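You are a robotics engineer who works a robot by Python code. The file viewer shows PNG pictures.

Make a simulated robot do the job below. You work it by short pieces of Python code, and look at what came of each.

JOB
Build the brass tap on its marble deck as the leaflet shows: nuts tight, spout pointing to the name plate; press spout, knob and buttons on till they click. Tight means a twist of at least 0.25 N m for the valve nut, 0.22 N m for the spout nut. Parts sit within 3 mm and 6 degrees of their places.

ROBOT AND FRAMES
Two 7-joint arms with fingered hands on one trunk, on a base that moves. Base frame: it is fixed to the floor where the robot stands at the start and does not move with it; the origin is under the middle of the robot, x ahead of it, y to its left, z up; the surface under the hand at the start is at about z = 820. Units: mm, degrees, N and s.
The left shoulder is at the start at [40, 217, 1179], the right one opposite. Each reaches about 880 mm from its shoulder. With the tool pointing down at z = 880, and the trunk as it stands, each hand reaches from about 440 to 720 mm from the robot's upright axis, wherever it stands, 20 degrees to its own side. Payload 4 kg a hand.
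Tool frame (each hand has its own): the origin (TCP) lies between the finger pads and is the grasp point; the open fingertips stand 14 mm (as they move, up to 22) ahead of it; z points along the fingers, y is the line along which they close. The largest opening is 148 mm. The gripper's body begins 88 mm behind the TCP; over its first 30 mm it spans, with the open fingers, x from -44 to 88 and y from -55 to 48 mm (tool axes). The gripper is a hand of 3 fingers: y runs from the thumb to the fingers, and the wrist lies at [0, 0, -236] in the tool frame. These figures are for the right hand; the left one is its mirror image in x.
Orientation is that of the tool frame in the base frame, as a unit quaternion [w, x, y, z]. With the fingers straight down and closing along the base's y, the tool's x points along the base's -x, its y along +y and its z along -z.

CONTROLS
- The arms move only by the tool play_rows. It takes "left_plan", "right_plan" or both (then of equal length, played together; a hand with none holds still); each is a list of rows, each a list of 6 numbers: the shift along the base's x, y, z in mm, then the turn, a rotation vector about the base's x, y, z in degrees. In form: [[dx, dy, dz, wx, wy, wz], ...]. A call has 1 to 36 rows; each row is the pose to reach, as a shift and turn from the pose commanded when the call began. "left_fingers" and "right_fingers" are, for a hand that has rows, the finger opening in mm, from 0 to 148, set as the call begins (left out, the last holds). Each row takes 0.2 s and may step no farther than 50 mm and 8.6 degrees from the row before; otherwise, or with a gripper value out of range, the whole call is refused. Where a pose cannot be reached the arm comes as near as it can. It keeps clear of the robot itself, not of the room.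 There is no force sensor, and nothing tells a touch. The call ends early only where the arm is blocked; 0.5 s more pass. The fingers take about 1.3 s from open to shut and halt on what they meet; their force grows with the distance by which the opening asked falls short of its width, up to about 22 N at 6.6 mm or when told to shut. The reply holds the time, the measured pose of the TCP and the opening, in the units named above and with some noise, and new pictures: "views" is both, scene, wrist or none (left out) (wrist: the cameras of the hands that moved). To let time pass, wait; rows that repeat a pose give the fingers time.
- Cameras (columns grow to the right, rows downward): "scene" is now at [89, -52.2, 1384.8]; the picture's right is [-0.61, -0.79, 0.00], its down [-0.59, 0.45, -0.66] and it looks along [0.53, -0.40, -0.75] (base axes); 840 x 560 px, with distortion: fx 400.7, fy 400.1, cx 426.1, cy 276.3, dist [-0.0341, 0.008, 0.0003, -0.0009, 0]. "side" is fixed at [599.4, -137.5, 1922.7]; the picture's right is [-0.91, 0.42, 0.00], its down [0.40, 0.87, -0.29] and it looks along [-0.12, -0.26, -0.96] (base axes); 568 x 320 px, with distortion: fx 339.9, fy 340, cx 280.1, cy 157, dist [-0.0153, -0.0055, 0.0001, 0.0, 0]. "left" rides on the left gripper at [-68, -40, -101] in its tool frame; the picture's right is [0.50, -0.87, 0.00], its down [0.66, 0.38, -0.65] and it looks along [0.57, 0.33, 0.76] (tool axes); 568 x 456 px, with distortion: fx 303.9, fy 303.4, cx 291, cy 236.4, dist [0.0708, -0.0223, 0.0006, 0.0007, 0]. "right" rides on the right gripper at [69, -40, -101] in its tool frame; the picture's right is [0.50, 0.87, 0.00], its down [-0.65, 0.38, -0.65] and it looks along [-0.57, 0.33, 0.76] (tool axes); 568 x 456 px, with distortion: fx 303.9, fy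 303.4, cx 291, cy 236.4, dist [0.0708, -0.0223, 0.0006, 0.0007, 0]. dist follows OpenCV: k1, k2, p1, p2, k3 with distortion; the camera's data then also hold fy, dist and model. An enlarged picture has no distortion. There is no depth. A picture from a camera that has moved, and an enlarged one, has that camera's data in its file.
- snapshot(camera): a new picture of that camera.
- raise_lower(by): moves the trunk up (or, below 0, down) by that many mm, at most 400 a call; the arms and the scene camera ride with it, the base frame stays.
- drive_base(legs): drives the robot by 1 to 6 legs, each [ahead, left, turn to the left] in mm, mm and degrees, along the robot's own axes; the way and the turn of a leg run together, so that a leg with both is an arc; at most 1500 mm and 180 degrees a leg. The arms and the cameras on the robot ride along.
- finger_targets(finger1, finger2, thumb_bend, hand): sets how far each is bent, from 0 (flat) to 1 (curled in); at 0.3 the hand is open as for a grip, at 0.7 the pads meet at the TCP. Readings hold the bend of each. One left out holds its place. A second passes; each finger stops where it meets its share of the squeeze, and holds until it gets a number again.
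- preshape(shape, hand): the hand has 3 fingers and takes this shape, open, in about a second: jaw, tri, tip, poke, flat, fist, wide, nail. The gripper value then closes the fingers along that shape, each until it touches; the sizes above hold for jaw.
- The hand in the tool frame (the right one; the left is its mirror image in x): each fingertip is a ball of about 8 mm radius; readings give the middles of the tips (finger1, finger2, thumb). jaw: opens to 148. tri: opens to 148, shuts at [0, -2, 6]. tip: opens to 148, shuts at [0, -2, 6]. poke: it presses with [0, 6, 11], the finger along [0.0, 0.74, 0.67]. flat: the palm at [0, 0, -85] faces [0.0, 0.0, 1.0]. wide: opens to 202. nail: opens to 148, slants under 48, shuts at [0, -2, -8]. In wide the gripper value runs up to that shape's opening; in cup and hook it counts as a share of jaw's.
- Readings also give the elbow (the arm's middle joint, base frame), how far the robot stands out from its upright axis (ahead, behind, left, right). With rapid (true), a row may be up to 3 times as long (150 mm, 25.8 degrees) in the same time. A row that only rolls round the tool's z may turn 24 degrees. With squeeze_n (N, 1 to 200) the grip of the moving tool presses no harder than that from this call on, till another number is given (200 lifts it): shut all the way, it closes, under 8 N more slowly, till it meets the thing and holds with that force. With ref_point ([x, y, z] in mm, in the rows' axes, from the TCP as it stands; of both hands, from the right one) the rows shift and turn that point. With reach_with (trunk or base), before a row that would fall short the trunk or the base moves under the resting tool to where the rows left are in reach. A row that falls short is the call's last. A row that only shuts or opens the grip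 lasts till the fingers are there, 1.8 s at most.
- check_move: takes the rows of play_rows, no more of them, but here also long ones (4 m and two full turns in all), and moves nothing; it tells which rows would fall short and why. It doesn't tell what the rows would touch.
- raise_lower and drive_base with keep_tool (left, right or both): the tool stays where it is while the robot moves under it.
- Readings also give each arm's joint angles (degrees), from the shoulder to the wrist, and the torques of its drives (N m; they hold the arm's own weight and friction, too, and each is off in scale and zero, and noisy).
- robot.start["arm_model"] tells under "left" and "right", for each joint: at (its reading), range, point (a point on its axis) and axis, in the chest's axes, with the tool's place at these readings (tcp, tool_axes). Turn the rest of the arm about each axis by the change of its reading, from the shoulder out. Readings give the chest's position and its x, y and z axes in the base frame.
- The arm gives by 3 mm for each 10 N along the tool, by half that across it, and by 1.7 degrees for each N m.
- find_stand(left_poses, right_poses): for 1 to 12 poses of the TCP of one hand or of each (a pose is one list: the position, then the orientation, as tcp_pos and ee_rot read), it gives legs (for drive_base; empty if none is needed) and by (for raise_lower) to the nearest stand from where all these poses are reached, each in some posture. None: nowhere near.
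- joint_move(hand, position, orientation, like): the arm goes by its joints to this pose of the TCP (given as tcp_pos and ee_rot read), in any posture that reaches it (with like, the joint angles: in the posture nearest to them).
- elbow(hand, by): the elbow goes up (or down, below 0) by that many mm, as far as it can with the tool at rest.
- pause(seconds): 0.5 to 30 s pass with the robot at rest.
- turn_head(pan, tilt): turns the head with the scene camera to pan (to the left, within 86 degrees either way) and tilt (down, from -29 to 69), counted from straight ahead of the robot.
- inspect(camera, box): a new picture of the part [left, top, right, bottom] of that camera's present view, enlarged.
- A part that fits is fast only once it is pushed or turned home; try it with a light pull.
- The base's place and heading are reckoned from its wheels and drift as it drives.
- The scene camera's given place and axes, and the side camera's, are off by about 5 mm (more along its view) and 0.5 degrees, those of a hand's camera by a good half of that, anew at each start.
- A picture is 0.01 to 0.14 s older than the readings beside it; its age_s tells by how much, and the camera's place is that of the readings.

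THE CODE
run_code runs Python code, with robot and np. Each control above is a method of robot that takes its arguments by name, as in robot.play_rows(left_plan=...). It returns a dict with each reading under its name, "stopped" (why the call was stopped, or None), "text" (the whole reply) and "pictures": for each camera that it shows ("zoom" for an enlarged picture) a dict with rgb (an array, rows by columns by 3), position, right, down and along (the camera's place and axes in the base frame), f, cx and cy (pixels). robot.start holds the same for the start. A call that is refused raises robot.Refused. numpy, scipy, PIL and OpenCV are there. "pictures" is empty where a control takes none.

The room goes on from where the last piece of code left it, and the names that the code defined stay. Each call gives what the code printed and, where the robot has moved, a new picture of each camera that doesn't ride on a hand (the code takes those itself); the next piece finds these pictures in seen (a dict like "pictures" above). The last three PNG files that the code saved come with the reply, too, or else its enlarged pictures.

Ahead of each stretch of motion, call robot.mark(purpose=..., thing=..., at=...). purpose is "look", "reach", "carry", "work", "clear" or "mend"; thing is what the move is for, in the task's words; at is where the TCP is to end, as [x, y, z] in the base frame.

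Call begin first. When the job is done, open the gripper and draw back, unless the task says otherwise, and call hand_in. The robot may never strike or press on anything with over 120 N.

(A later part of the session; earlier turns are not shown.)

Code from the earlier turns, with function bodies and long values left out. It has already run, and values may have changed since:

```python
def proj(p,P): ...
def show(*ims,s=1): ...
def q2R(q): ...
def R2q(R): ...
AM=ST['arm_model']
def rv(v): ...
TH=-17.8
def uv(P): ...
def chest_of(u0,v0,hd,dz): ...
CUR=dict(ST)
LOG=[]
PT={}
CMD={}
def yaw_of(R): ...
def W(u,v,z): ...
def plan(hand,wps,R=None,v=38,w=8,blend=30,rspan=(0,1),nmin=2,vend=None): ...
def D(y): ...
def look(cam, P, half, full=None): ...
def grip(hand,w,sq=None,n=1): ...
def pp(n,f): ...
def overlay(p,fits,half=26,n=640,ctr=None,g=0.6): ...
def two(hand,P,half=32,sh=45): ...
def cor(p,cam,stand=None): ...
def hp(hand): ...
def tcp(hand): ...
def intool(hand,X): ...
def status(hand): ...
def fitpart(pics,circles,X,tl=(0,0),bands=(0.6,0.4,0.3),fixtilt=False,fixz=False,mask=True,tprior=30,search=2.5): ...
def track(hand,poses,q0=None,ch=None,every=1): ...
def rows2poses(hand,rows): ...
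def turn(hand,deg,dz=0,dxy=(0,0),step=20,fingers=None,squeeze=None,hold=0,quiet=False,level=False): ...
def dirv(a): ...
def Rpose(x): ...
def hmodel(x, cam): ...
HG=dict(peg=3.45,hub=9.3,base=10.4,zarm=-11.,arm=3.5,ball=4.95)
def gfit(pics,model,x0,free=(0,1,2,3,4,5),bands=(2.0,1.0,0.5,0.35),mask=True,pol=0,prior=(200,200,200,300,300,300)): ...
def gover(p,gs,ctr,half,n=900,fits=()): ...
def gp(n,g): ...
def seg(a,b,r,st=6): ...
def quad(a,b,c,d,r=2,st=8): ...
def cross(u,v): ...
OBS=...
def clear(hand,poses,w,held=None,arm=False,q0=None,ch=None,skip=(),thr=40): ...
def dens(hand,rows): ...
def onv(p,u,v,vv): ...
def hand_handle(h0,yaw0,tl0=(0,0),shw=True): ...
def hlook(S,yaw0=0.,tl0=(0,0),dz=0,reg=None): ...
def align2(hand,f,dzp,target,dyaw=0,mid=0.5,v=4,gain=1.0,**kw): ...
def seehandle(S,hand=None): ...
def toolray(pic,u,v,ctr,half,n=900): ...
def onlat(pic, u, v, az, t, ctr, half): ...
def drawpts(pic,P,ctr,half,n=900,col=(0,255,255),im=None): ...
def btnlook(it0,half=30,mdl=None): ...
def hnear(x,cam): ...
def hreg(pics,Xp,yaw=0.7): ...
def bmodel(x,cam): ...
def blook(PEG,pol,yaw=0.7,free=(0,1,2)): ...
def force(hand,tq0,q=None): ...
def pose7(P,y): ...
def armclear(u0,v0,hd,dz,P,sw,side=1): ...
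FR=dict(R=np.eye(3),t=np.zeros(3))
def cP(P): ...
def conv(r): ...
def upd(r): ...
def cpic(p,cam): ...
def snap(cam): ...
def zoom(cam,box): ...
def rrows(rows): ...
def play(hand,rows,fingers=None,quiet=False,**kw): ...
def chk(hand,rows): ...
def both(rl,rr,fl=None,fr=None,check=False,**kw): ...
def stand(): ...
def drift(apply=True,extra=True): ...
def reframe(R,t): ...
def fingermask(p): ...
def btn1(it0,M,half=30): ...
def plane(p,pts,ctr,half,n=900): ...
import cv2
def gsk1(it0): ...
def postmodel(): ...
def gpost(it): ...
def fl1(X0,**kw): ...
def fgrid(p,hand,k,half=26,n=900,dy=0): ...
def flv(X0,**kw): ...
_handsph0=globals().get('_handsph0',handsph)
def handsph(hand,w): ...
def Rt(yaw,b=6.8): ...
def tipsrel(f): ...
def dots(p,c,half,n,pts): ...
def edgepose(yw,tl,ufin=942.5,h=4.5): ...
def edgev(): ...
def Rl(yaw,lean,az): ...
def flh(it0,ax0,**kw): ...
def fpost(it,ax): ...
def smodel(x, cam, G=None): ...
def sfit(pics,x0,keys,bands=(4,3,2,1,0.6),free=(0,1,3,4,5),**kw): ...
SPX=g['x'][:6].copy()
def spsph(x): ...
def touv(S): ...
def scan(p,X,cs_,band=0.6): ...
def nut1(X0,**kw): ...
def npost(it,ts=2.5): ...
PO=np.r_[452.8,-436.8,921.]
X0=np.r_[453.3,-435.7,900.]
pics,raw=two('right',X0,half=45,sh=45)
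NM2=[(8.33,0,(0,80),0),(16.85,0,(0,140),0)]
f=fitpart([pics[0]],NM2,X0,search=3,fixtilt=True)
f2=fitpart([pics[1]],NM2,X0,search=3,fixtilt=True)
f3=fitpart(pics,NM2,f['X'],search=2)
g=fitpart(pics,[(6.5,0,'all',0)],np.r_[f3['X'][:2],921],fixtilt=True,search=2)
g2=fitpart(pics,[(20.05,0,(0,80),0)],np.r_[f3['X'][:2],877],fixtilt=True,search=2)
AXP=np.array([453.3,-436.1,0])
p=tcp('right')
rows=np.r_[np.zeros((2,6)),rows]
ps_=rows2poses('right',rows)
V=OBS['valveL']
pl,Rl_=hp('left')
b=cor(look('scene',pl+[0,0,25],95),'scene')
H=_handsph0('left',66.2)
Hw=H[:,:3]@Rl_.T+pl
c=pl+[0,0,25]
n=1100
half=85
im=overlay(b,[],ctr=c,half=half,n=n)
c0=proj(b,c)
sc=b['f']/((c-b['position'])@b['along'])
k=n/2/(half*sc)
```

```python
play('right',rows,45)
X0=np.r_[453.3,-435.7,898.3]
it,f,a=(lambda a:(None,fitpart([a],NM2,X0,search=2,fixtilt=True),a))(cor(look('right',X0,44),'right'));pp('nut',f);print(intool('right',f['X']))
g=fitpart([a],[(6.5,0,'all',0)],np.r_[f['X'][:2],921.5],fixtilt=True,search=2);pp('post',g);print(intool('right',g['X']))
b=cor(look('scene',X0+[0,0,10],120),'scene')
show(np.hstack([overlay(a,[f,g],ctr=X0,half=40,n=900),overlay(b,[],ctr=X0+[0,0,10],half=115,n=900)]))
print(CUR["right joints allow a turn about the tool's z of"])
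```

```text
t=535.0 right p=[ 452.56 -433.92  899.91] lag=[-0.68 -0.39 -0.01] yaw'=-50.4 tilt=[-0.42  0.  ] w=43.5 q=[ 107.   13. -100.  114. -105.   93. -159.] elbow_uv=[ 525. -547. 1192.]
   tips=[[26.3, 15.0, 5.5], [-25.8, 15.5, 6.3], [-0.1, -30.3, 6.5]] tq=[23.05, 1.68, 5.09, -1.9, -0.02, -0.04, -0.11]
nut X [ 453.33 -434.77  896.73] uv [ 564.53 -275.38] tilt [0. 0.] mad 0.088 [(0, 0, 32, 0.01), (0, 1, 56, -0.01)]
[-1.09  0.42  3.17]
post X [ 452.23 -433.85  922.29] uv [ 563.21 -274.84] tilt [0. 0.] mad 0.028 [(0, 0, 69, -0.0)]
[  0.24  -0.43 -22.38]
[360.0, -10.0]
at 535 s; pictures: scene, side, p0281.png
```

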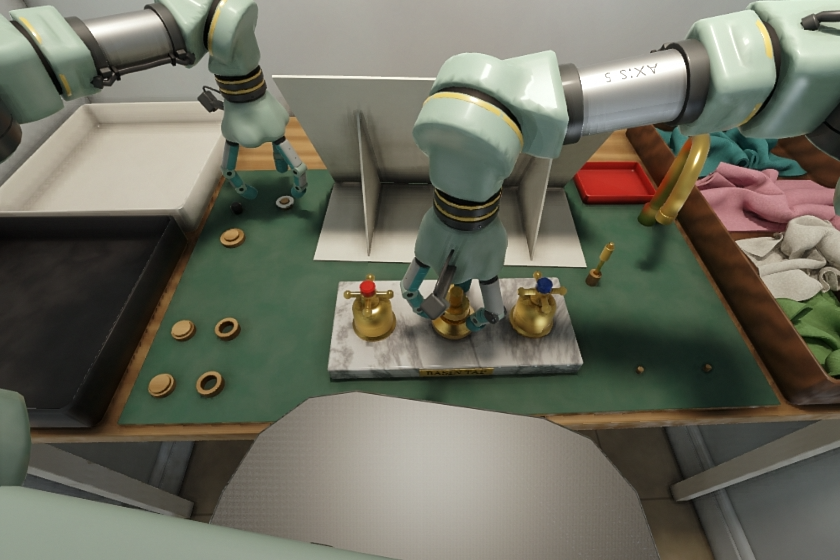

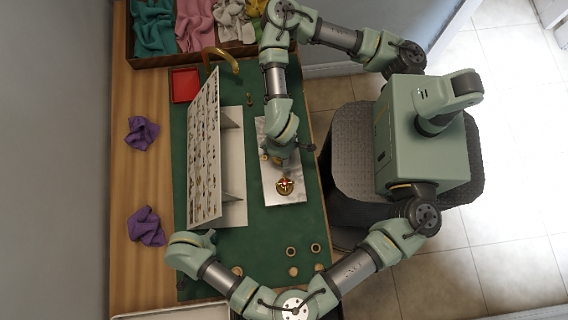

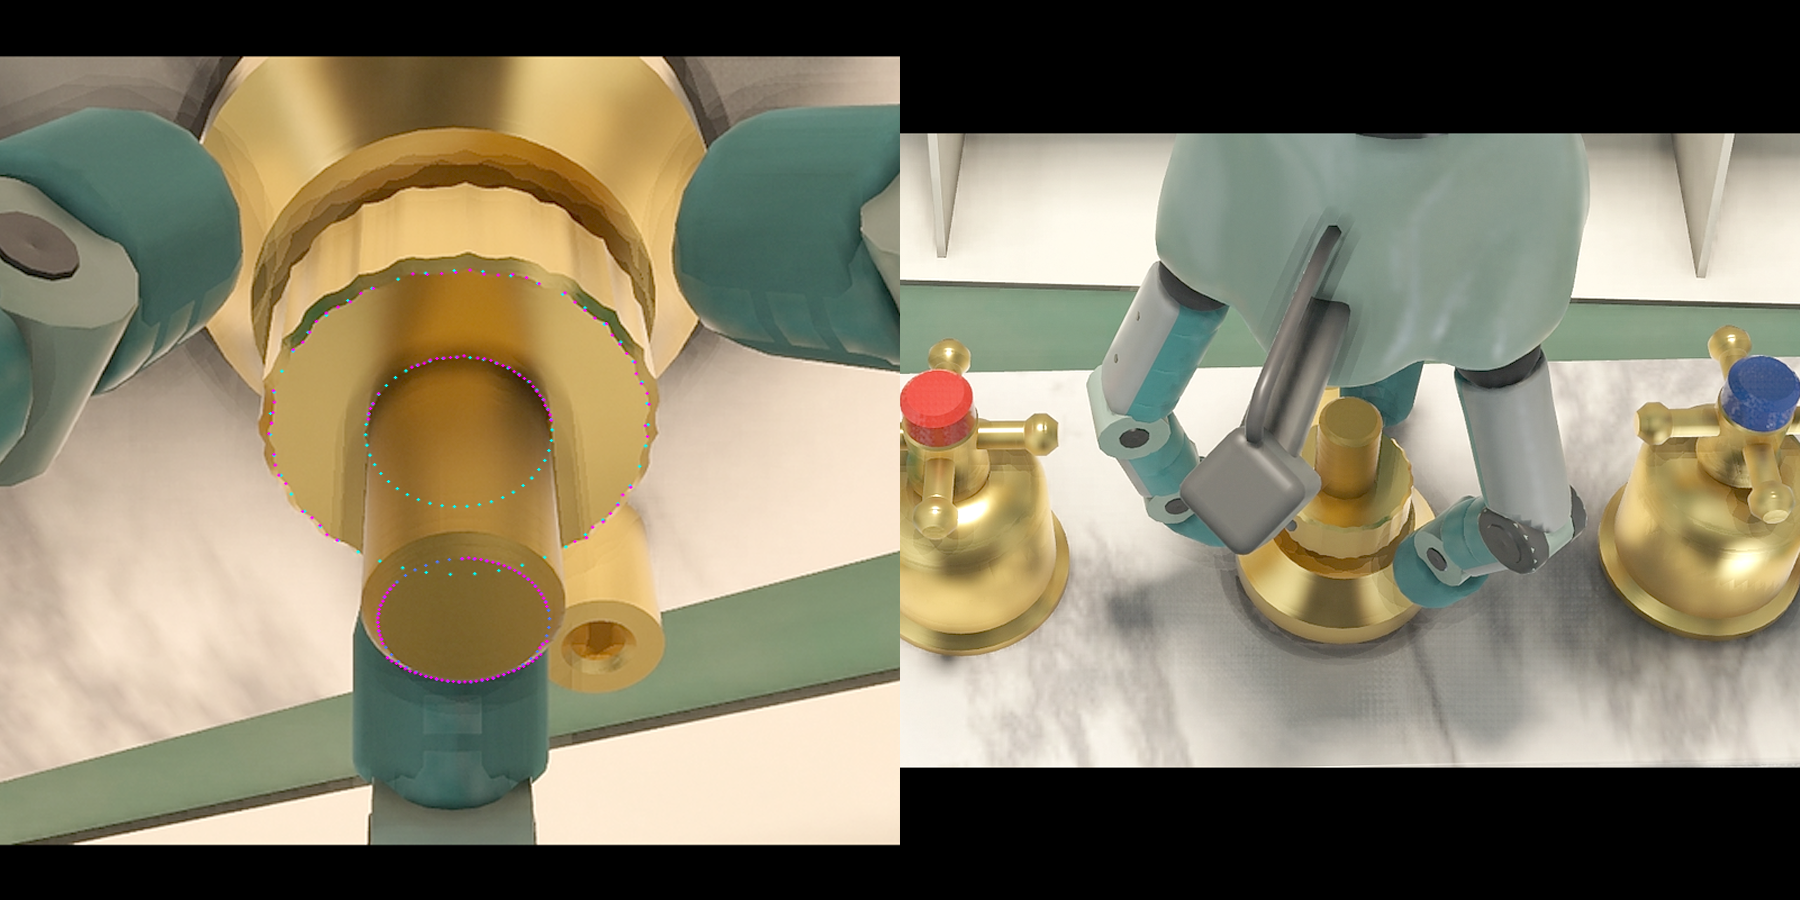

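```python
def nutz(zn,sh=True):
    p=tcp('right');a=cor(look('right',np.r_[p[:2],zn+3],44),'right')
    g=fitpart([a],[(6.5,0,'all',0)],np.r_[p[:2],921.5],fixtilt=True,fixz=True,search=2.5)
    best=None
    f=fitpart([a],NM2,np.r_[g['X'][:2],zn],fixtilt=True,fixz=True,search=2.5)
    h=fitpart([a],[(20.05,0,(0,35),0)],np.r_[g['X'][:2],877.5],fixtilt=True,fixz=True,search=2.5)
    def zon(X):
        o=a['position'];d=X-o;t=((g['X']-o)[:2]@d[:2])/(d[:2]@d[:2]);return (o+t*d)[2]
    print('post intool',intool('right',g['X']).round(2),'nut top %.2f flange top %.2f'%(zon(f['X']),zon(h['X'])),[round(x['mad'],2) for x in (g,f,h)],'tq7',CUR['right_joint torques'][6])
    if sh: show(overlay(a,[f,g,h],ctr=np.r_[p[:2],zn],half=36,n=800))
    return zon(f['X'])
z=nutz(897.5,False)
robot.mark(purpose='work',thing='spout nut',at=[452.6,-434,898])
grip('right',22,sq=10,n=2)
turn('right',-326,dz=-1.7,step=23.5)
z=nutz(z-1.3)
```

```text
post intool [ -0.39  -0.03 -21.59] nut top 897.70 flange top 878.39 [0.05, 0.09, 0.01] tq7 -0.11
t=536.4 right p=[ 452.93 -434.05  899.39] lag=[ 0.52 -0.69 -1.51] yaw'=-50.5 tilt=[-0.42  0.02] w=33.9 q=[ 107.   13. -100.  114. -105.   93. -158.] elbow_uv=[ 525. -547. 1192.]
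   tips=[[20.4, 12.6, 5.7], [-20.8, 11.0, 5.4], [0.5, -22.8, 4.9]] tq=[24.0, 1.24, 5.45, -1.34, 0.13, 0.13, -0.12]
t=539.9 right p=[ 453.12 -434.52  898.48] lag=[ 0.92 -0.59 -0.81] yaw'=-16.3 tilt=[-0.07 -0.11] w=32.8 q=[  84.   11.  -73.  115. -141.  136.  147.] elbow_uv=[ 543. -543. 1054.]
   tips=[[18.5, 11.4, 5.3], [-20.8, 11.0, 5.4], [0.5, -22.8, 4.9]] tq=[22.46, -0.94, 5.1, 0.04, 0.41, 0.47, -0.01]
post intool [ -0.5   -0.52 -23.02] nut top 896.48 flange top 878.27 [0.04, 0.13, 0.01] tq7 -0.01
at 540 s; pictures: scene, side, p0282.png
```

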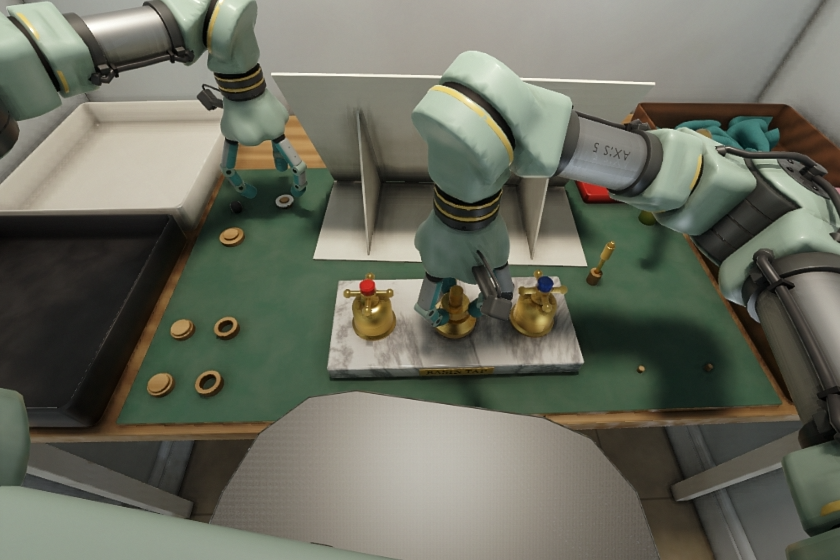

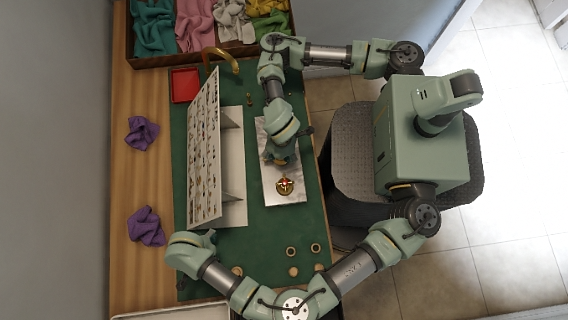

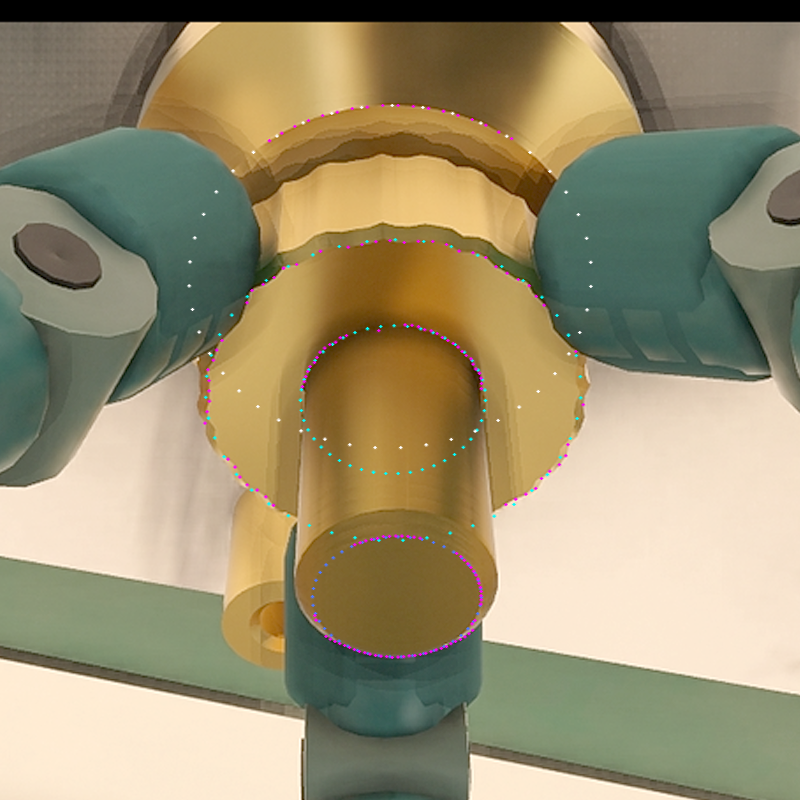

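```python
def stroke(back,fwd,dz,sq=10):
    turn('right',back,step=23.5,fingers=45,hold=2)
    turn('right',-fwd,dz=dz,step=23.5,fingers=22,squeeze=sq,hold=4)
print(AM['right']['range'])
turn('right',335,step=23.5,fingers=45,hold=2)
z=nutz(z,False)
print(CUR["right joints allow a turn about the tool's z of"])
```

```text
[[-66.0, 170.0], [-23.0, 147.0], [-147.0, 147.0], [2.0, 144.0], [-164.0, 164.0], [-164.0, 164.0], [-172.0, 172.0]]
t=544.9 right p=[ 453.78 -434.57  899.22] lag=[ 1.12 -1.09 -0.71] yaw'=-40.8 tilt=[-0.05 -0.16] w=46.3 q=[ 111.   12. -105.  115. -101.   87. -167.] elbow_uv=[ 519. -544. 1210.]
   tips=[[25.7, 15.1, 5.4], [-26.0, 15.2, 5.8], [-0.2, -30.0, 5.4]] tq=[23.76, 0.71, 5.15, -2.09, 0.08, 0.05, -0.1]
post intool [ -0.4    0.15 -22.28] nut top 896.28 flange top 877.99 [0.08, 0.09, 0.01] tq7 -0.1
[360.0, 0.0]
at 545 s; pictures: scene, side, 1709_zoom.png
```

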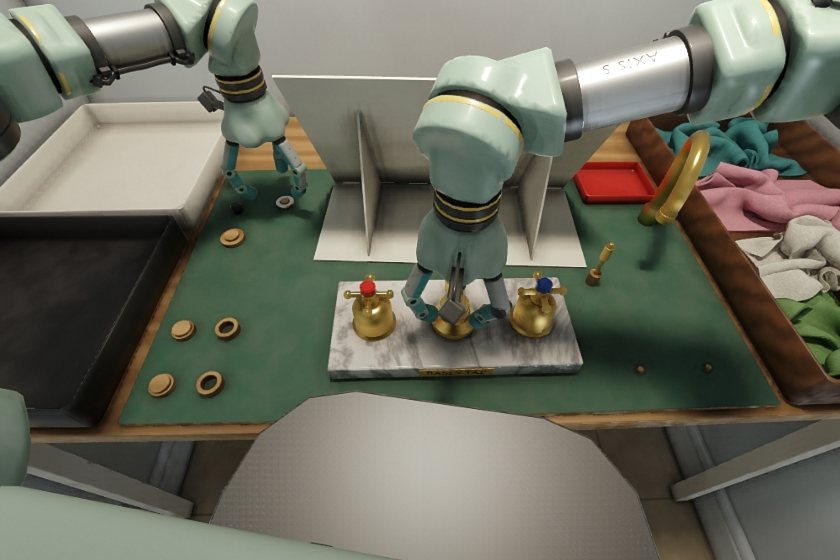

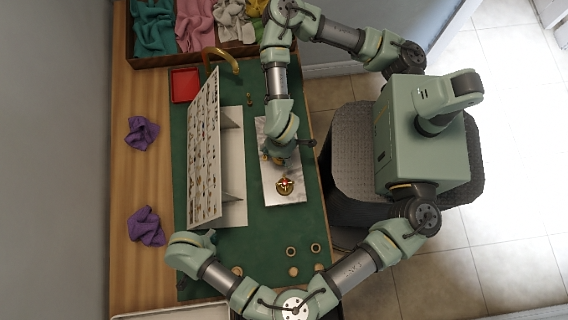

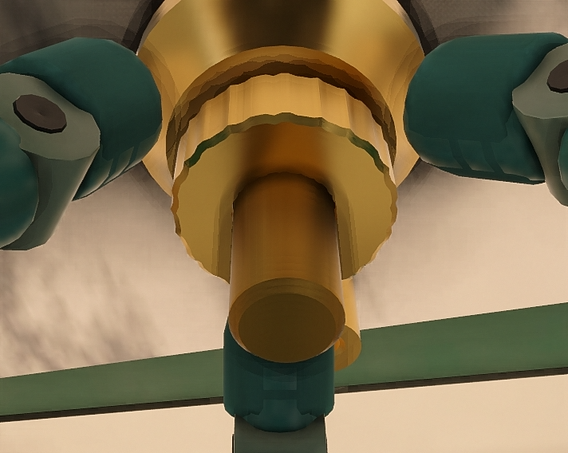

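```python
grip('right',22,sq=10,n=2)
turn('right',-335,dz=-1.4,step=23.5)
z=nutz(z-1.4,False)
turn('right',333,step=23.5,fingers=45,hold=2)
grip('right',22,sq=10,n=2)
turn('right',-333,dz=-1.3,step=23.5)
z=nutz(z-1.4)
```

```text
t=546.0 right p=[ 452.37 -435.98  898.43] lag=[ 1.02 -0.49  0.09] yaw'=-41.0 tilt=[-0.2  -0.31] w=31.4 q=[ 111.   12. -105.  115. -101.   87. -166.] elbow_uv=[ 519. -544. 1210.]
   tips=[[20.5, 12.4, 5.2], [-19.5, 11.0, 5.5], [0.4, -23.6, 5.7]] tq=[22.98, 1.14, 5.22, -1.66, 0.1, 0.02, -0.07]
t=549.7 right p=[ 453.4  -434.25  897.51] lag=[ 1.42 -2.09 -1.11] yaw'=-16.3 tilt=[0.04 0.03] w=32.0 q=[  84.   12.  -74.  115. -139.  134.  149.] elbow_uv=[ 539. -546. 1059.]
   tips=[[18.6, 12.7, 5.1], [-21.5, 11.0, 5.6], [-0.5, -22.9, 5.0]] tq=[22.3, -1.01, 5.14, 0.48, 0.47, 0.55, 0.05]
post intool [ -0.89   0.31 -23.99] nut top 894.72 flange top 877.68 [0.07, 0.09, 0.01] tq7 0.05
t=554.7 right p=[ 453.05 -433.32  897.89] lag=[ 1.32  0.01 -0.91] yaw'=-43.0 tilt=[ 0.02 -0.14] w=43.0 q=[ 112.   12. -105.  115.  -99.   86. -164.] elbow_uv=[ 517. -542. 1214.]
   tips=[[26.8, 16.2, 5.9], [-25.6, 15.3, 5.7], [0.5, -30.5, 6.1]] tq=[23.42, 0.79, 5.05, -2.18, 0.05, 0.0, -0.1]
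t=555.7 right p=[ 452.6  -434.53  896.82] lag=[ 1.12 -0.19 -1.41] yaw'=-43.3 tilt=[ 0.01 -0.21] w=31.4 q=[ 112.   12. -105.  115.  -99.   86. -164.] elbow_uv=[ 517. -542. 1214.]
   tips=[[19.4, 12.1, 5.3], [-21.0, 12.4, 6.5], [0.5, -23.4, 6.4]] tq=[23.73, 0.86, 5.4, -2.13, -0.02, -0.07, -0.04]
t=559.5 right p=[ 452.99 -434.5   895.71] lag=[-0.78 -1.59 -0.31] yaw'=-16.1 tilt=[-0.04  0.13] w=29.5 q=[  88.   13.  -78.  115. -132.  127.  153.] elbow_uv=[ 538. -550. 1079.]
   tips=[[19.5, 11.9, 6.3], [-20.1, 10.8, 7.0], [0.5, -23.4, 6.4]] tq=[23.34, 0.64, 5.43, -0.63, 0.07, -0.03, -0.06]
post intool [ -0.6   -0.02 -25.8 ] nut top 893.52 flange top 878.04 [0.03, 0.08, 0.04] tq7 -0.06
at 559 s; pictures: scene, side, p0283.png
```

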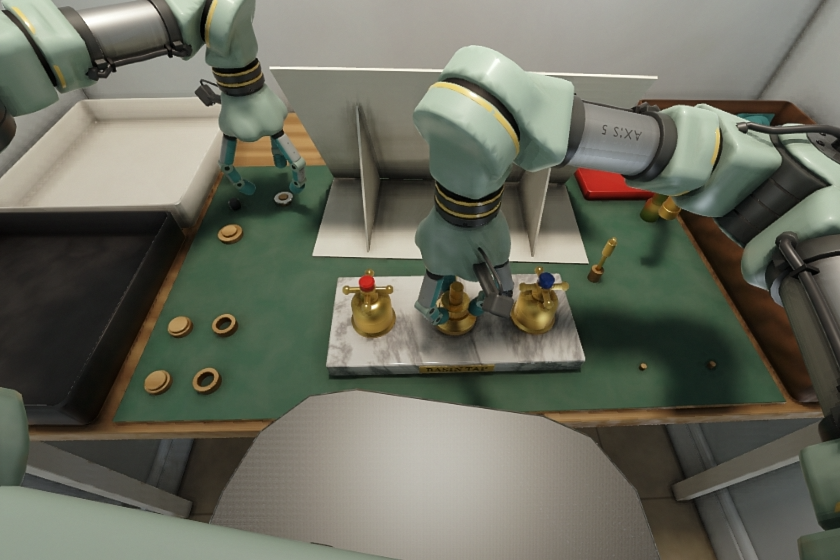

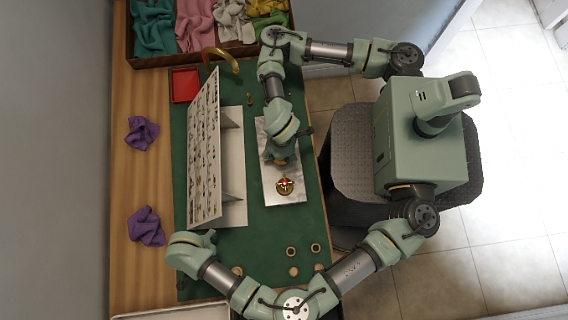

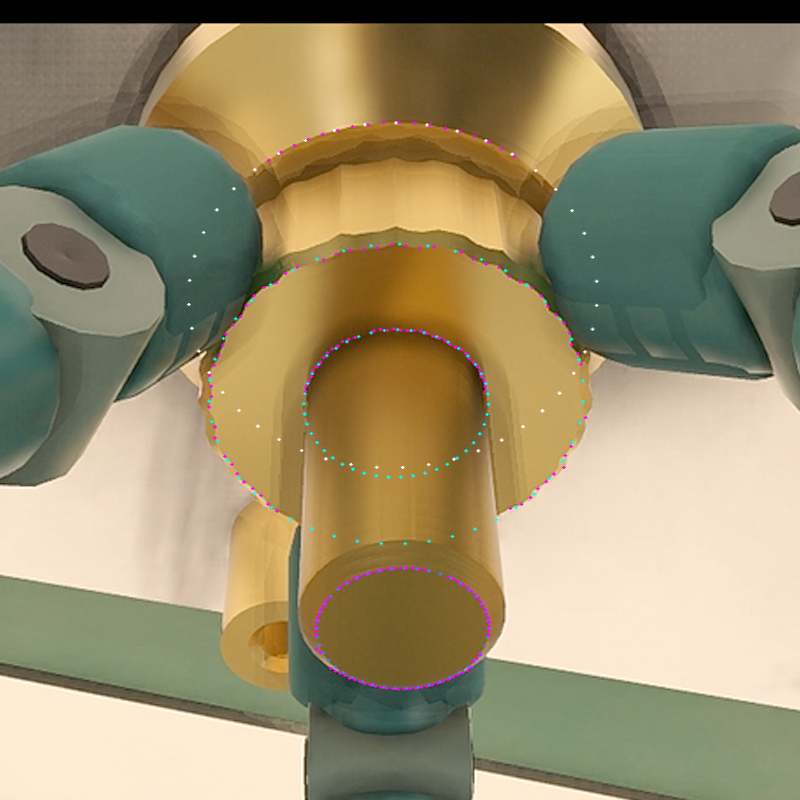

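```python
turn('right',330,step=23.5,fingers=45,hold=2)
grip('right',22,sq=10,n=2)
turn('right',-300,dz=-1.0,step=23.5)
z=nutz(z-1.2);stand()
```

```text
t=564.5 right p=[ 452.94 -434.07  896.59] lag=[0.82 0.01 0.19] yaw'=-46.1 tilt=[-0.03 -0.08] w=44.1 q=[ 112.   12. -106.  115.  -99.   85. -161.] elbow_uv=[ 516. -540. 1217.]
   tips=[[25.9, 16.1, 6.0], [-26.7, 14.6, 6.1], [0.3, -31.3, 5.8]] tq=[23.67, 0.94, 5.21, -1.77, 0.02, 0.07, 0.01]
t=565.4 right p=[ 454.21 -435.27  896.15] lag=[ 0.72 -0.69 -0.71] yaw'=-46.4 tilt=[-0.1  -0.13] w=27.9 q=[ 112.   12. -106.  115.  -99.   85. -161.] elbow_uv=[ 516. -540. 1217.]
   tips=[[20.2, 12.0, 6.4], [-20.2, 12.2, 5.6], [0.2, -23.1, 5.7]] tq=[22.52, 0.76, 5.21, -2.11, -0.01, -0.12, -0.03]
t=568.7 right p=[ 451.16 -434.85  894.61] lag=[ 0.72 -1.89 -1.01] yaw'=13.6 tilt=[-0.08 -0.1 ] w=30.4 q=[  92.   13.  -82.  115. -125.  119.  128.] elbow_uv=[ 539. -553. 1099.]
   tips=[[18.3, 11.6, 4.9], [-21.3, 11.3, 6.4], [0.2, -23.1, 5.7]] tq=[23.64, -1.29, 6.28, -0.19, 0.27, 0.07, 0.01]
post intool [ -1.08   0.09 -26.89] nut top 892.01 flange top 877.67 [0.04, 0.11, 0.0] tq7 0.01
stand [ 190.7 -215.4] -10.1 chest z 1081 L [824.  -4. 884.] R [ 564. -278.  894.]
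at 569 s; pictures: scene, side, p0284.png
```

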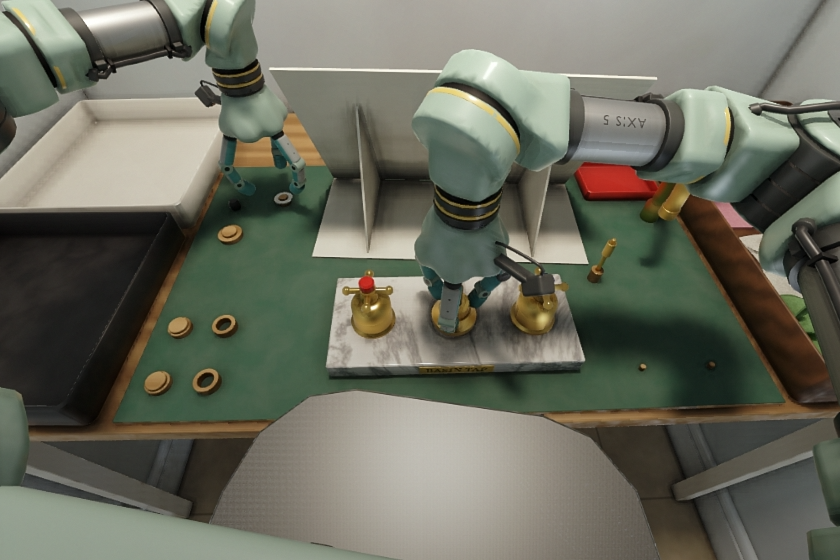

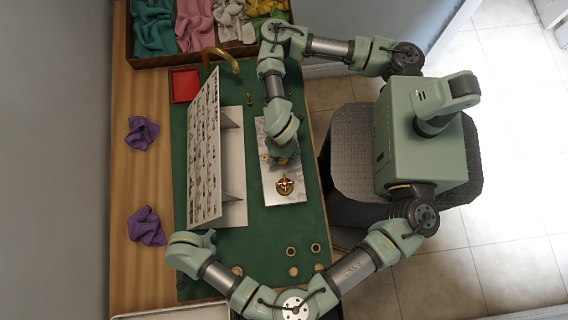

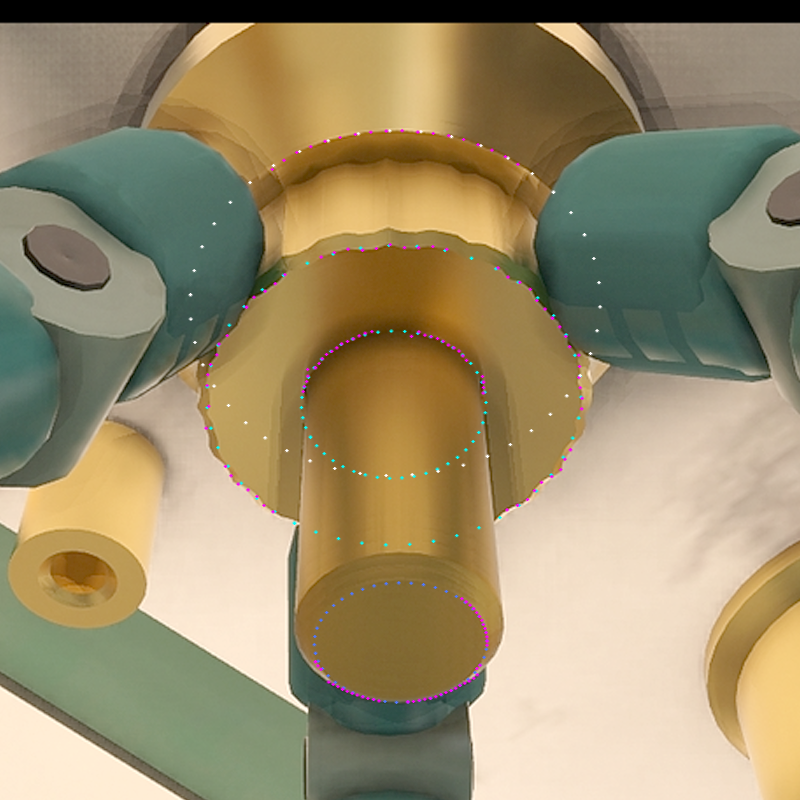

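```python
for c in LOG:
    p=np.array(c['right_tcp_pos'])
    if np.linalg.norm(p[:2]-PT['seatR'][:2])<8 and p[2]<900 and 165<c['time']<215: print(c['time'],p.round(1),round(yaw_of(q2R(c['right_ee_rot']))-TH,1),c['right_width'],round(c['right_joint angles'][6]),c['right_joint torques'][4:])
def tq7(hand,n=6):
    v=[]
    for i in range(n):
        r=robot.snapshot(camera='side');v.append(r.get(hand+'_joint torques',[np.nan]*7)[6])
    return v
print(tq7('right'))
```

```text
166.0 [ 420.2 -532.8  897.5] -61.8 48.7 -147 [-0.07, -0.07, -0.1]
166.7 [ 422.9 -534.9  897.2] -61.9 48.7 -148 [0.06, -0.02, -0.11]
167.9 [ 421.7 -535.9  895.4] -61.9 34.3 -148 [-0.15, -0.2, -0.11]
172.1 [ 420.4 -534.   894.2] -40.2 35.6 161 [-0.44, -0.11, 0.06]
173.4 [ 421.9 -535.2  895.4] -39.8 48.3 160 [0.02, 0.0, -0.07]
177.1 [ 421.8 -534.9  894.6] -52.0 48.4 -156 [0.08, 0.07, -0.1]
178.3 [ 422.3 -534.7  892.9] -52.0 35.1 -156 [-0.06, 0.06, 0.01]
182.7 [ 421.1 -533.8  893. ] -39.9 35.2 161 [0.3, 0.44, -0.06]
184.1 [ 420.6 -533.8  893.4] -39.7 50.6 161 [0.02, 0.0, -0.05]
187.8 [ 420.6 -534.7  893.2] -51.7 50.7 -156 [-0.07, -0.08, -0.09]
189.4 [ 420.8 -534.6  893. ] -52.1 37.3 -156 [0.1, 0.14, -0.11]
193.7 [ 421.9 -534.   892.1] -40.1 36.9 162 [-0.17, 0.31, 0.03]
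195.1 [ 420.8 -534.5  891.7] -40.0 49.3 162 [0.01, 0.01, -0.05]
199.1 [ 420.8 -534.8  892. ] -52.0 49.3 -156 [0.09, 0.06, -0.08]
200.1 [ 421.  -534.4  891.6] -52.0 35.9 -156 [-0.05, 0.04, -0.01]
202.8 [ 421.3 -532.2  891.5] 122.9 34.9 19 [-0.07, 0.86, 0.08]
203.7 [ 422.7 -534.5  891.6] 83.2 34.9 56 [0.12, 1.09, 0.34]
204.9 [ 422.7 -534.9  891.4] 75.7 35.3 62 [0.07, 0.97, 0.46]
205.8 [ 422.8 -534.9  891.4] 67.7 35.3 70 [0.11, 0.69, 0.68]
206.8 [ 420.1 -536.   890.6] 69.6 55.0 68 [0.02, 0.0, -0.1]
[nan, nan, nan, nan, nan, nan]
at 569 s; pictures: none, as the robot has not moved
```

```python
turn('right',250,step=23.5,fingers=45,hold=2,dxy=(0.4,0.5))
grip('right',20,sq=20,n=3)
tot=0
for d in (110,35,30,30,25,25):
    turn('right',-d,dz=-d/360*1.2,step=20,quiet=True);tot+=d;t7=CUR['right_joint torques'][6];print(tot,t7,CUR['right_joint angles'][6],CUR['right_width'],CUR['right_joint torques'][4:6])
    if t7>0.14: break
z=nutz(891.5)
```

```text
t=572.8 right p=[ 454.76 -435.64  893.55] lag=[ 0.62 -0.79 -0.31] yaw'=-96.3 tilt=[-0.07 -0.14] w=43.3 q=[ 111.   12. -104.  115. -101.   88. -112.] elbow_uv=[ 520. -539. 1203.]
   tips=[[26.2, 15.9, 5.6], [-27.2, 15.4, 5.5], [0.2, -31.3, 5.3]] tq=[23.73, 1.36, 5.08, -2.12, 0.07, -0.03, -0.08]
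t=573.9 right p=[ 452.56 -435.46  895.1 ] lag=[ 0.22 -1.59 -1.41] yaw'=-96.3 tilt=[-0.18 -0.26] w=32.0 q=[ 111.   12. -104.  115. -101.   88. -112.] elbow_uv=[ 518. -544. 1204.]
   tips=[[19.8, 12.7, 5.2], [-20.2, 11.4, 6.2], [0.2, -22.7, 4.3]] tq=[24.83, 0.27, 6.2, -1.71, 0.1, -0.23, 0.03]
110 0.01 -3.8 32.0 [0.53, 0.41]
145 0.04 30.1 32.4 [0.39, 0.19]
175 0.12 58.8 32.5 [0.37, 0.13]
205 0.04 86.4 32.5 [-0.11, -0.15]
230 0.24 109.2 32.1 [-0.03, 0.19]
post intool [  0.25  -0.18 -26.99] nut top 891.08 flange top 877.93 [0.08, 0.1, 0.01] tq7 0.24
at 580 s; pictures: scene, side, p0285.png
```

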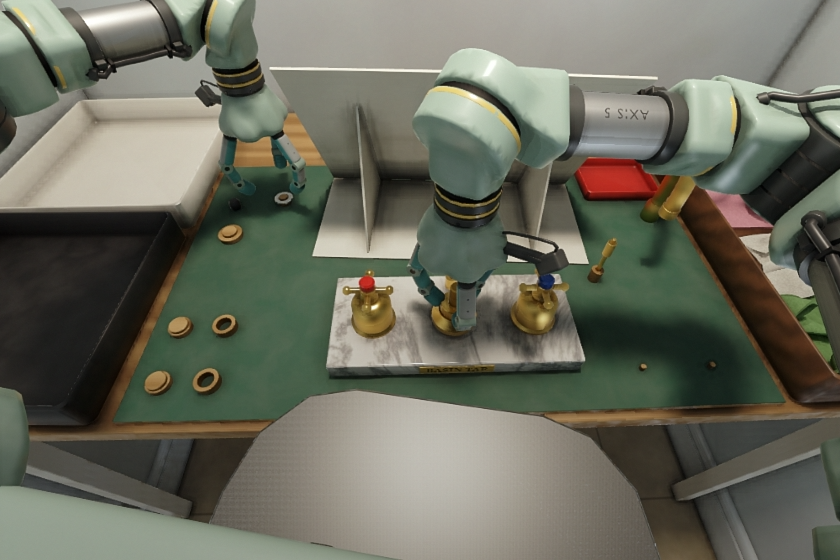

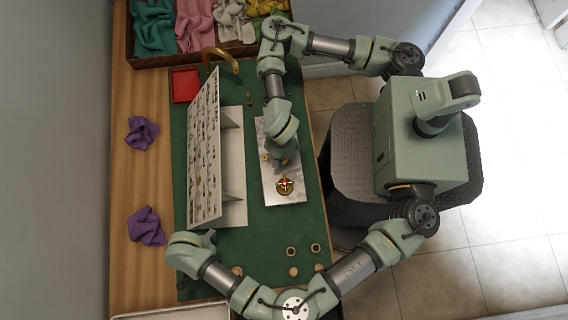

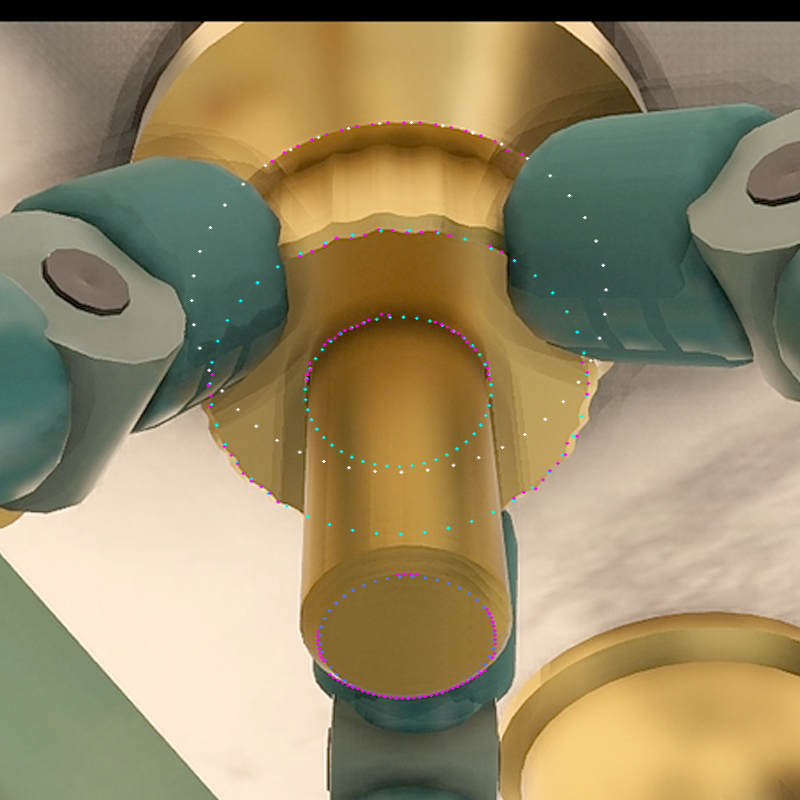

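```python
status('right')
for i in range(3):
    turn('right',-8,step=8,quiet=True);t7=CUR['right_joint torques'][6];print(t7,CUR['right_joint angles'][6],CUR['right_width'],CUR['right_fingertips'])
    if t7>0.5: break
z=nutz(891.2)
```

```text
t=580.3 right p=[ 454.11 -434.45  894.51] lag=[ 2.02 -0.99 -0.54] yaw'=34.1 tilt=[-0.1   0.14] w=32.1 q=[  94.   14.  -85.  114. -122.  115.  109.] elbow_uv=[ 537. -552. 1108.]
   tips=[[18.9, 8.2, 4.4], [-16.2, 12.0, 4.1], [-0.1, -19.7, 3.9]] tq=[25.44, 0.08, 6.45, -1.15, -0.03, 0.19, 0.24]
0.41 116.6 30.4 [[19.9, 6.7, 4.6], [-16.2, 12.0, 4.1], [0.3, -19.8, 5.1]]
0.44 123.5 31.0 [[19.9, 6.7, 4.6], [-16.2, 12.0, 4.1], [-0.3, -20.1, 4.2]]
0.43 131.3 30.1 [[17.0, 4.9, 4.4], [-17.5, 13.0, 4.3], [-0.3, -20.1, 4.2]]
post intool [ -2.22  -1.4  -27.16] nut top 891.49 flange top 878.44 [0.03, 0.09, 0.01] tq7 0.43
at 583 s; pictures: scene, side, p0286.png
```

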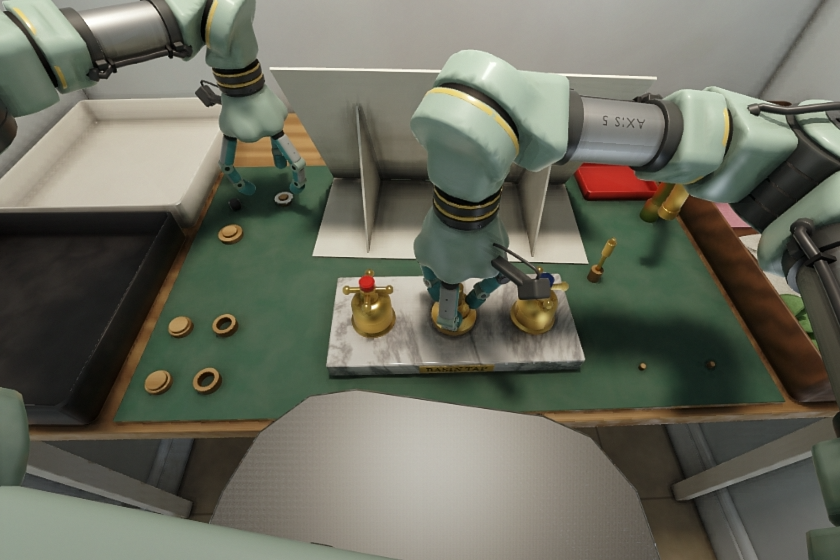

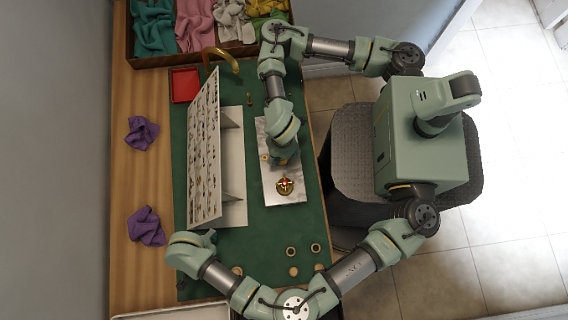

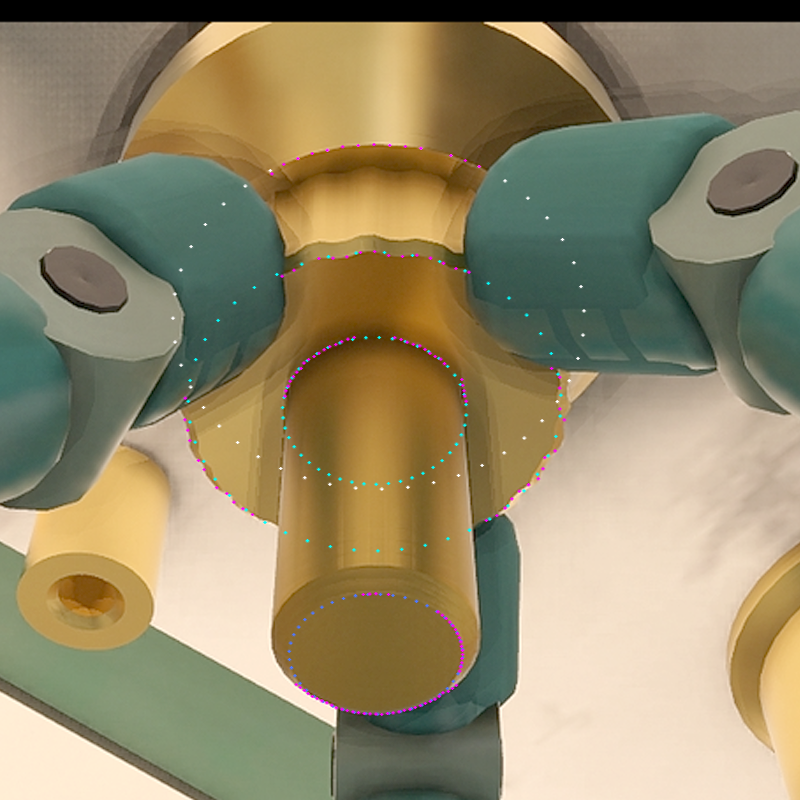

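```python
Rs=Rpose(SPX);print(uv(SPX[:3]+Rs@[0,0,150]),uv(SPX[:3]+Rs@[55,0,200]))
G=SPX[:3]+Rs@[0.5,0,150];Rg=rv(np.radians([-SPX[4],SPX[3],0.]))@D(60.3)
poses=[(G+Rs@[0,0,75],Rg),(G,Rg),(G+[0,0,50],D(60)),(W(600,-600,1100),D(75)),(np.r_[PO[:2],1080],D(90)),(np.r_[PO[:2],1043],D(90)),(W(647,-491,905),D(90)),(W(618,-276,1000),D(90))]
print(CUR['trunk travel left (down, up)'])
for hd in (-10,0):
  for dz in (-97,0,40,80):
    print('hd',hd,'dz',dz);q=track('right',poses,q0=[110,40,-90,70,-110,110,50],ch=chest_of(190.7,-215.4,hd,dz))
r=robot.find_stand(right_poses=[list(map(float,np.r_[FR['R'].T@(P-FR['t']),R2q(FR['R'].T@R)])) for P,R in poses[:6]]);print(r['text'][:400])
```

```text
[ 770.52 -621.08  976.12] [ 720.13 -592.47 1022.67]
[-253.0, 253.0]
hd -10 dz -97
0 [ 766. -619. 1051.] [ 115.   25. -109.   43. -113.  122.   -6.] 0.0 elbow [ 482. -614. 1220.]
1 [ 770. -621.  976.] [ 108.   29. -105.   52. -114.  113.    4.] 0.0 elbow [ 481. -641. 1178.]
2 [ 770. -621. 1026.] [ 112.   22. -110.   35. -113.  124.  -12.] 0.0 elbow [ 498. -600. 1203.]
3 [ 600. -600. 1100.] [ 130.   47. -106.   88. -112.  133.   -3.] 0.0 elbow [ 360. -715. 1251.]
4 [ 565. -277. 1080.] [ 118.   13.  -81.  100. -103.  123.   39.] 0.0 elbow [ 497. -542. 1258.]
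5 [ 565. -277. 1043.] [ 114.   14.  -82.  104. -105.  120.   43.] 0.0 elbow [ 508. -547. 1232.]
6 [ 647. -491.  905.] [ 102.   39.  -97.  101. -115.  107.   17.] 0.0 elbow [ 450. -689. 1143.]
7 [ 618. -276. 1000.] [ 109.   12.  -87.   96. -108.  115.   38.] 0.0 elbow [ 523. -537. 1206.]
hd -10 dz 0
0 [ 766. -619. 1051.] [ 106.   31. -104.   56. -113.  110.    8.] 0.0 elbow [ 477. -651. 1264.]
1 [ 770. -621.  976.] [  98.   32. -102.   58. -114.  102.   13.] 0.0 elbow [ 481. -658. 1220.]
2 [ 770. -621. 1026.] [ 103.   28. -105.   49. -112.  111.    3.] 0.0 elbow [ 491. -637. 1248.]
3 [ 600. -600. 1100.] [ 118.   52. -102.  100. -113.  120.   10.] 0.0 elbow [ 363. -740. 1291.]
4 [ 565. -277. 1080.] [ 107.   14.  -84.  110. -108.  114.   49.] 0.0 elbow [ 522. -552. 1290.]
5 [ 565. -277. 1043.] [ 103.   14.  -86.  112. -112.  111.   52.] 0.0 elbow [ 529. -554. 1265.]
6 [ 647. -491.  905.] [  92.   39. -100.  101. -119.   97.   23.] 0.0 elbow [ 456. -690. 1186.]
7 [ 618. -276. 1000.] [  99.   12.  -92.  102. -115.  107.   45.] 0.0 elbow [ 538. -544. 1239.]
hd -10 dz 40
0 [ 766. -619. 1051.] [ 102.   32. -103.   59. -114.  106.   12.] 0.0 elbow [ 478. -658. 1281.]
1 [ 770. -621.  976.] [  94.   32. -101.   59. -115.   98.   16.] 0.0 elbow [ 483. -659. 1236.]
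2 [ 770. -621. 1026.] [  99.   29. -103.   51. -112.  107.    7.] 0.0 elbow [ 492. -643. 1265.]
3 [ 600. -600. 1100.] [ 113.   54. -101.  103. -114.  115.   14.] 0.0 elbow [ 364. -747. 1308.]
4 [ 565. -277. 1080.] [ 102.   14.  -86.  112. -112.  112.   53.] 0.0 elbow [ 530. -554. 1301.]
5 [ 565. -277. 1043.] [  99.   14.  -89.  114. -116.  109.   55.] 0.0 elbow [ 535. -555. 1275.]
6 [ 647. -491.  905.] [  87.   38. -101.  100. -122.   93.   25.] 0.0 elbow [ 458. -688. 1202.]
7 [ 618. -276. 1000.] [  95.   12.  -93.  103. -119.  105.   47.] 0.0 elbow [ 542. -544. 1250.]
hd -10 dz 80
0 [ 766. -619. 1051.] [  98.   33. -102.   60. -114.  101.   15.] 0.0 elbow [ 478. -662. 1297.]
1 [ 770. -621.  976.] [  89.   32. -100.   58. -115.   94.   17.] 0.0 elbow [ 484. -657. 1253.]
2 [ 770. -621. 1026.] [  95.   30. -102.   52. -112.  102.    9.] 0.0 elbow [ 492. -645. 1282.]
3 [ 600. -600. 1100.] [ 107.   55. -101.  105. -115.  111.   18.] 0.0 elbow [ 365. -751. 1326.]
4 [ 565. -277. 1080.] [  98.   14.  -88.  114. -117.  109.   55.] 0.0 elbow [ 536. -555. 1311.]
5 [ 565. -277. 1043.] [  94.   14.  -91.  115. -120.  107.   57.] 0.0 elbow [ 538. -556. 1286.]
6 [ 647. -491.  905.] [  83.   37. -102.   98. -124.   89.   26.] 0.0 elbow [ 459. -683. 1217.]
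7 [ 618. -276. 1000.] [  90.   12.  -95.  103. -122.  102.   49.] 0.0 elbow [ 543. -544. 1261.]
hd 0 dz -97
0 [ 766. -619. 1051.] [ 121.   42. -112.   60. -115.  122.    2.] 0.0 elbow [ 485. -656. 1222.]
1 [ 770. -621.  976.] [ 112.   46. -108.   67. -115.  113.   11.] 0.0 elbow [ 487. -675. 1179.]
2 [ 770. -621. 1026.] [ 117.   41. -112.   55. -114.  123.   -1.] 0.0 elbow [ 497. -649. 1209.]
3 [ 600. -600. 1100.] [ 140.   59. -114.   96. -115.  138.   -2.] 0.0 elbow [ 374. -731. 1238.]
4 [ 565. -277. 1080.] [121.  24. -85. 107. -98. 120.  46.] 0.0 elbow [ 527. -549. 1264.]
5 [ 565. -277. 1043.] [ 117.   24.  -85.  112. -100.  117.   51.] 0.0 elbow [ 539. -553. 1241.]
6 [ 647. -491.  905.] [ 107.   53. -103.  110. -114.  106.   22.] 0.0 elbow [ 467. -704. 1148.]
7 [ 618. -276. 1000.] [ 112.   23.  -91.  105. -105.  113.   45.] 0.0 elbow [ 553. -547. 1214.]
hd 0 dz 0
0 [ 766. -619. 1051.] [ 110.   48. -106.   70. -116.  111.   14.] 0.0 elbow [ 484. -683. 1263.]
1 [ 770. -621.  976.] [ 101.   49. -104.   72. -116.  102.   20.] 0.0 elbow [ 488. -689. 1222.]
2 [ 770. -621. 1026.] [ 106.   46. -106.   65. -114.  111.   11.] 0.0 elbow [ 496. -674. 1250.]
3 [ 600. -600. 1100.] [ 125.   67. -106.  107. -117.  127.   11.] 0.0 elbow [ 376. -755. 1271.]
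4 [ 565. -277. 1080.] [ 107.   25.  -84.  118. -108.  116.   56.] 0.0 elbow [ 560. -555. 1284.]
5 [ 565. -277. 1043.] [ 103.   25.  -85.  120. -112.  113.   59.] 0.0 elbow [ 567. -556. 1259.]
6 [ 647. -491.  905.] [  92.   53. -100.  111. -122.   98.   28.] 0.0 elbow [ 474. -706. 1183.]
7 [ 618. -276. 1000.] [  99.   24.  -91.  111. -116.  109.   52.] 0.0 elbow [ 573. -552. 1234.]
hd 0 dz 40
0 [ 766. -619. 1051.] [ 105.   49. -104.   73. -116.  106.   18.] 0.0 elbow [ 485. -689. 1280.]
1 [ 770. -621.  976.] [  96.   50. -103.   72. -116.   97.   22.] 0.0 elbow [ 490. -690. 1240.]
2 [ 770. -621. 1026.] [ 102.   47. -105.   67. -114.  106.   14.] 0.0 elbow [ 497. -679. 1268.]
3 [ 600. -600. 1100.] [ 118.   69. -104.  111. -118.  121.   15.] 0.0 elbow [ 376. -760. 1289.]
4 [ 565. -277. 1080.] [ 102.   25.  -85.  120. -113.  114.   59.] 0.0 elbow [ 568. -556. 1293.]
5 [ 565. -277. 1043.] [  98.   25.  -87.  122. -117.  111.   61.] 0.0 elbow [ 572. -557. 1268.]
6 [ 647. -491.  905.] [  86.   53. -100.  109. -124.   94.   29.] 0.0 elbow [ 476. -703. 1200.]
7 [ 618. -276. 1000.] [  94.   24.  -92.  112. -121.  107.   54.] 0.0 elbow [ 576. -552. 1244.]
hd 0 dz 80
0 [ 766. -619. 1051.] [ 100.   50. -103.   74. -116.  102.   21.] 0.0 elbow [ 486. -692. 1299.]
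1 [ 770. -621.  976.] [  91.   49. -102.   72. -116.   93.   25.] 0.0 elbow [ 492. -688. 1258.]
2 [ 770. -621. 1026.] [  97.   48. -103.   67. -114.  101.   17.] 0.0 elbow [ 498. -681. 1286.]
3 [ 600. -600. 1100.] [ 111.   70. -102.  113. -119.  116.   19.] 0.0 elbow [ 375. -764. 1310.]
4 [ 565. -277. 1080.] [  97.   25.  -87.  122. -118.  112.   61.] 0.0 elbow [ 573. -556. 1303.]
5 [ 565. -277. 1043.] [  93.   25.  -89.  123. -122.  109.   63.] 0.0 elbow [ 575. -557. 1277.]
6 [ 647. -491.  905.] [  81.   52. -100.  107. -127.   89.   31.] 0.0 elbow [ 477. -699. 1217.]
7 [ 618. -276. 1000.] [  89.   24.  -94.  112. -125.  104.   55.] 0.0 elbow [ 577. -552. 1255.]
legs: [[0.0, 0.0, 30.0]]
by: 100.0
at 583 s; pictures: scene, side
```

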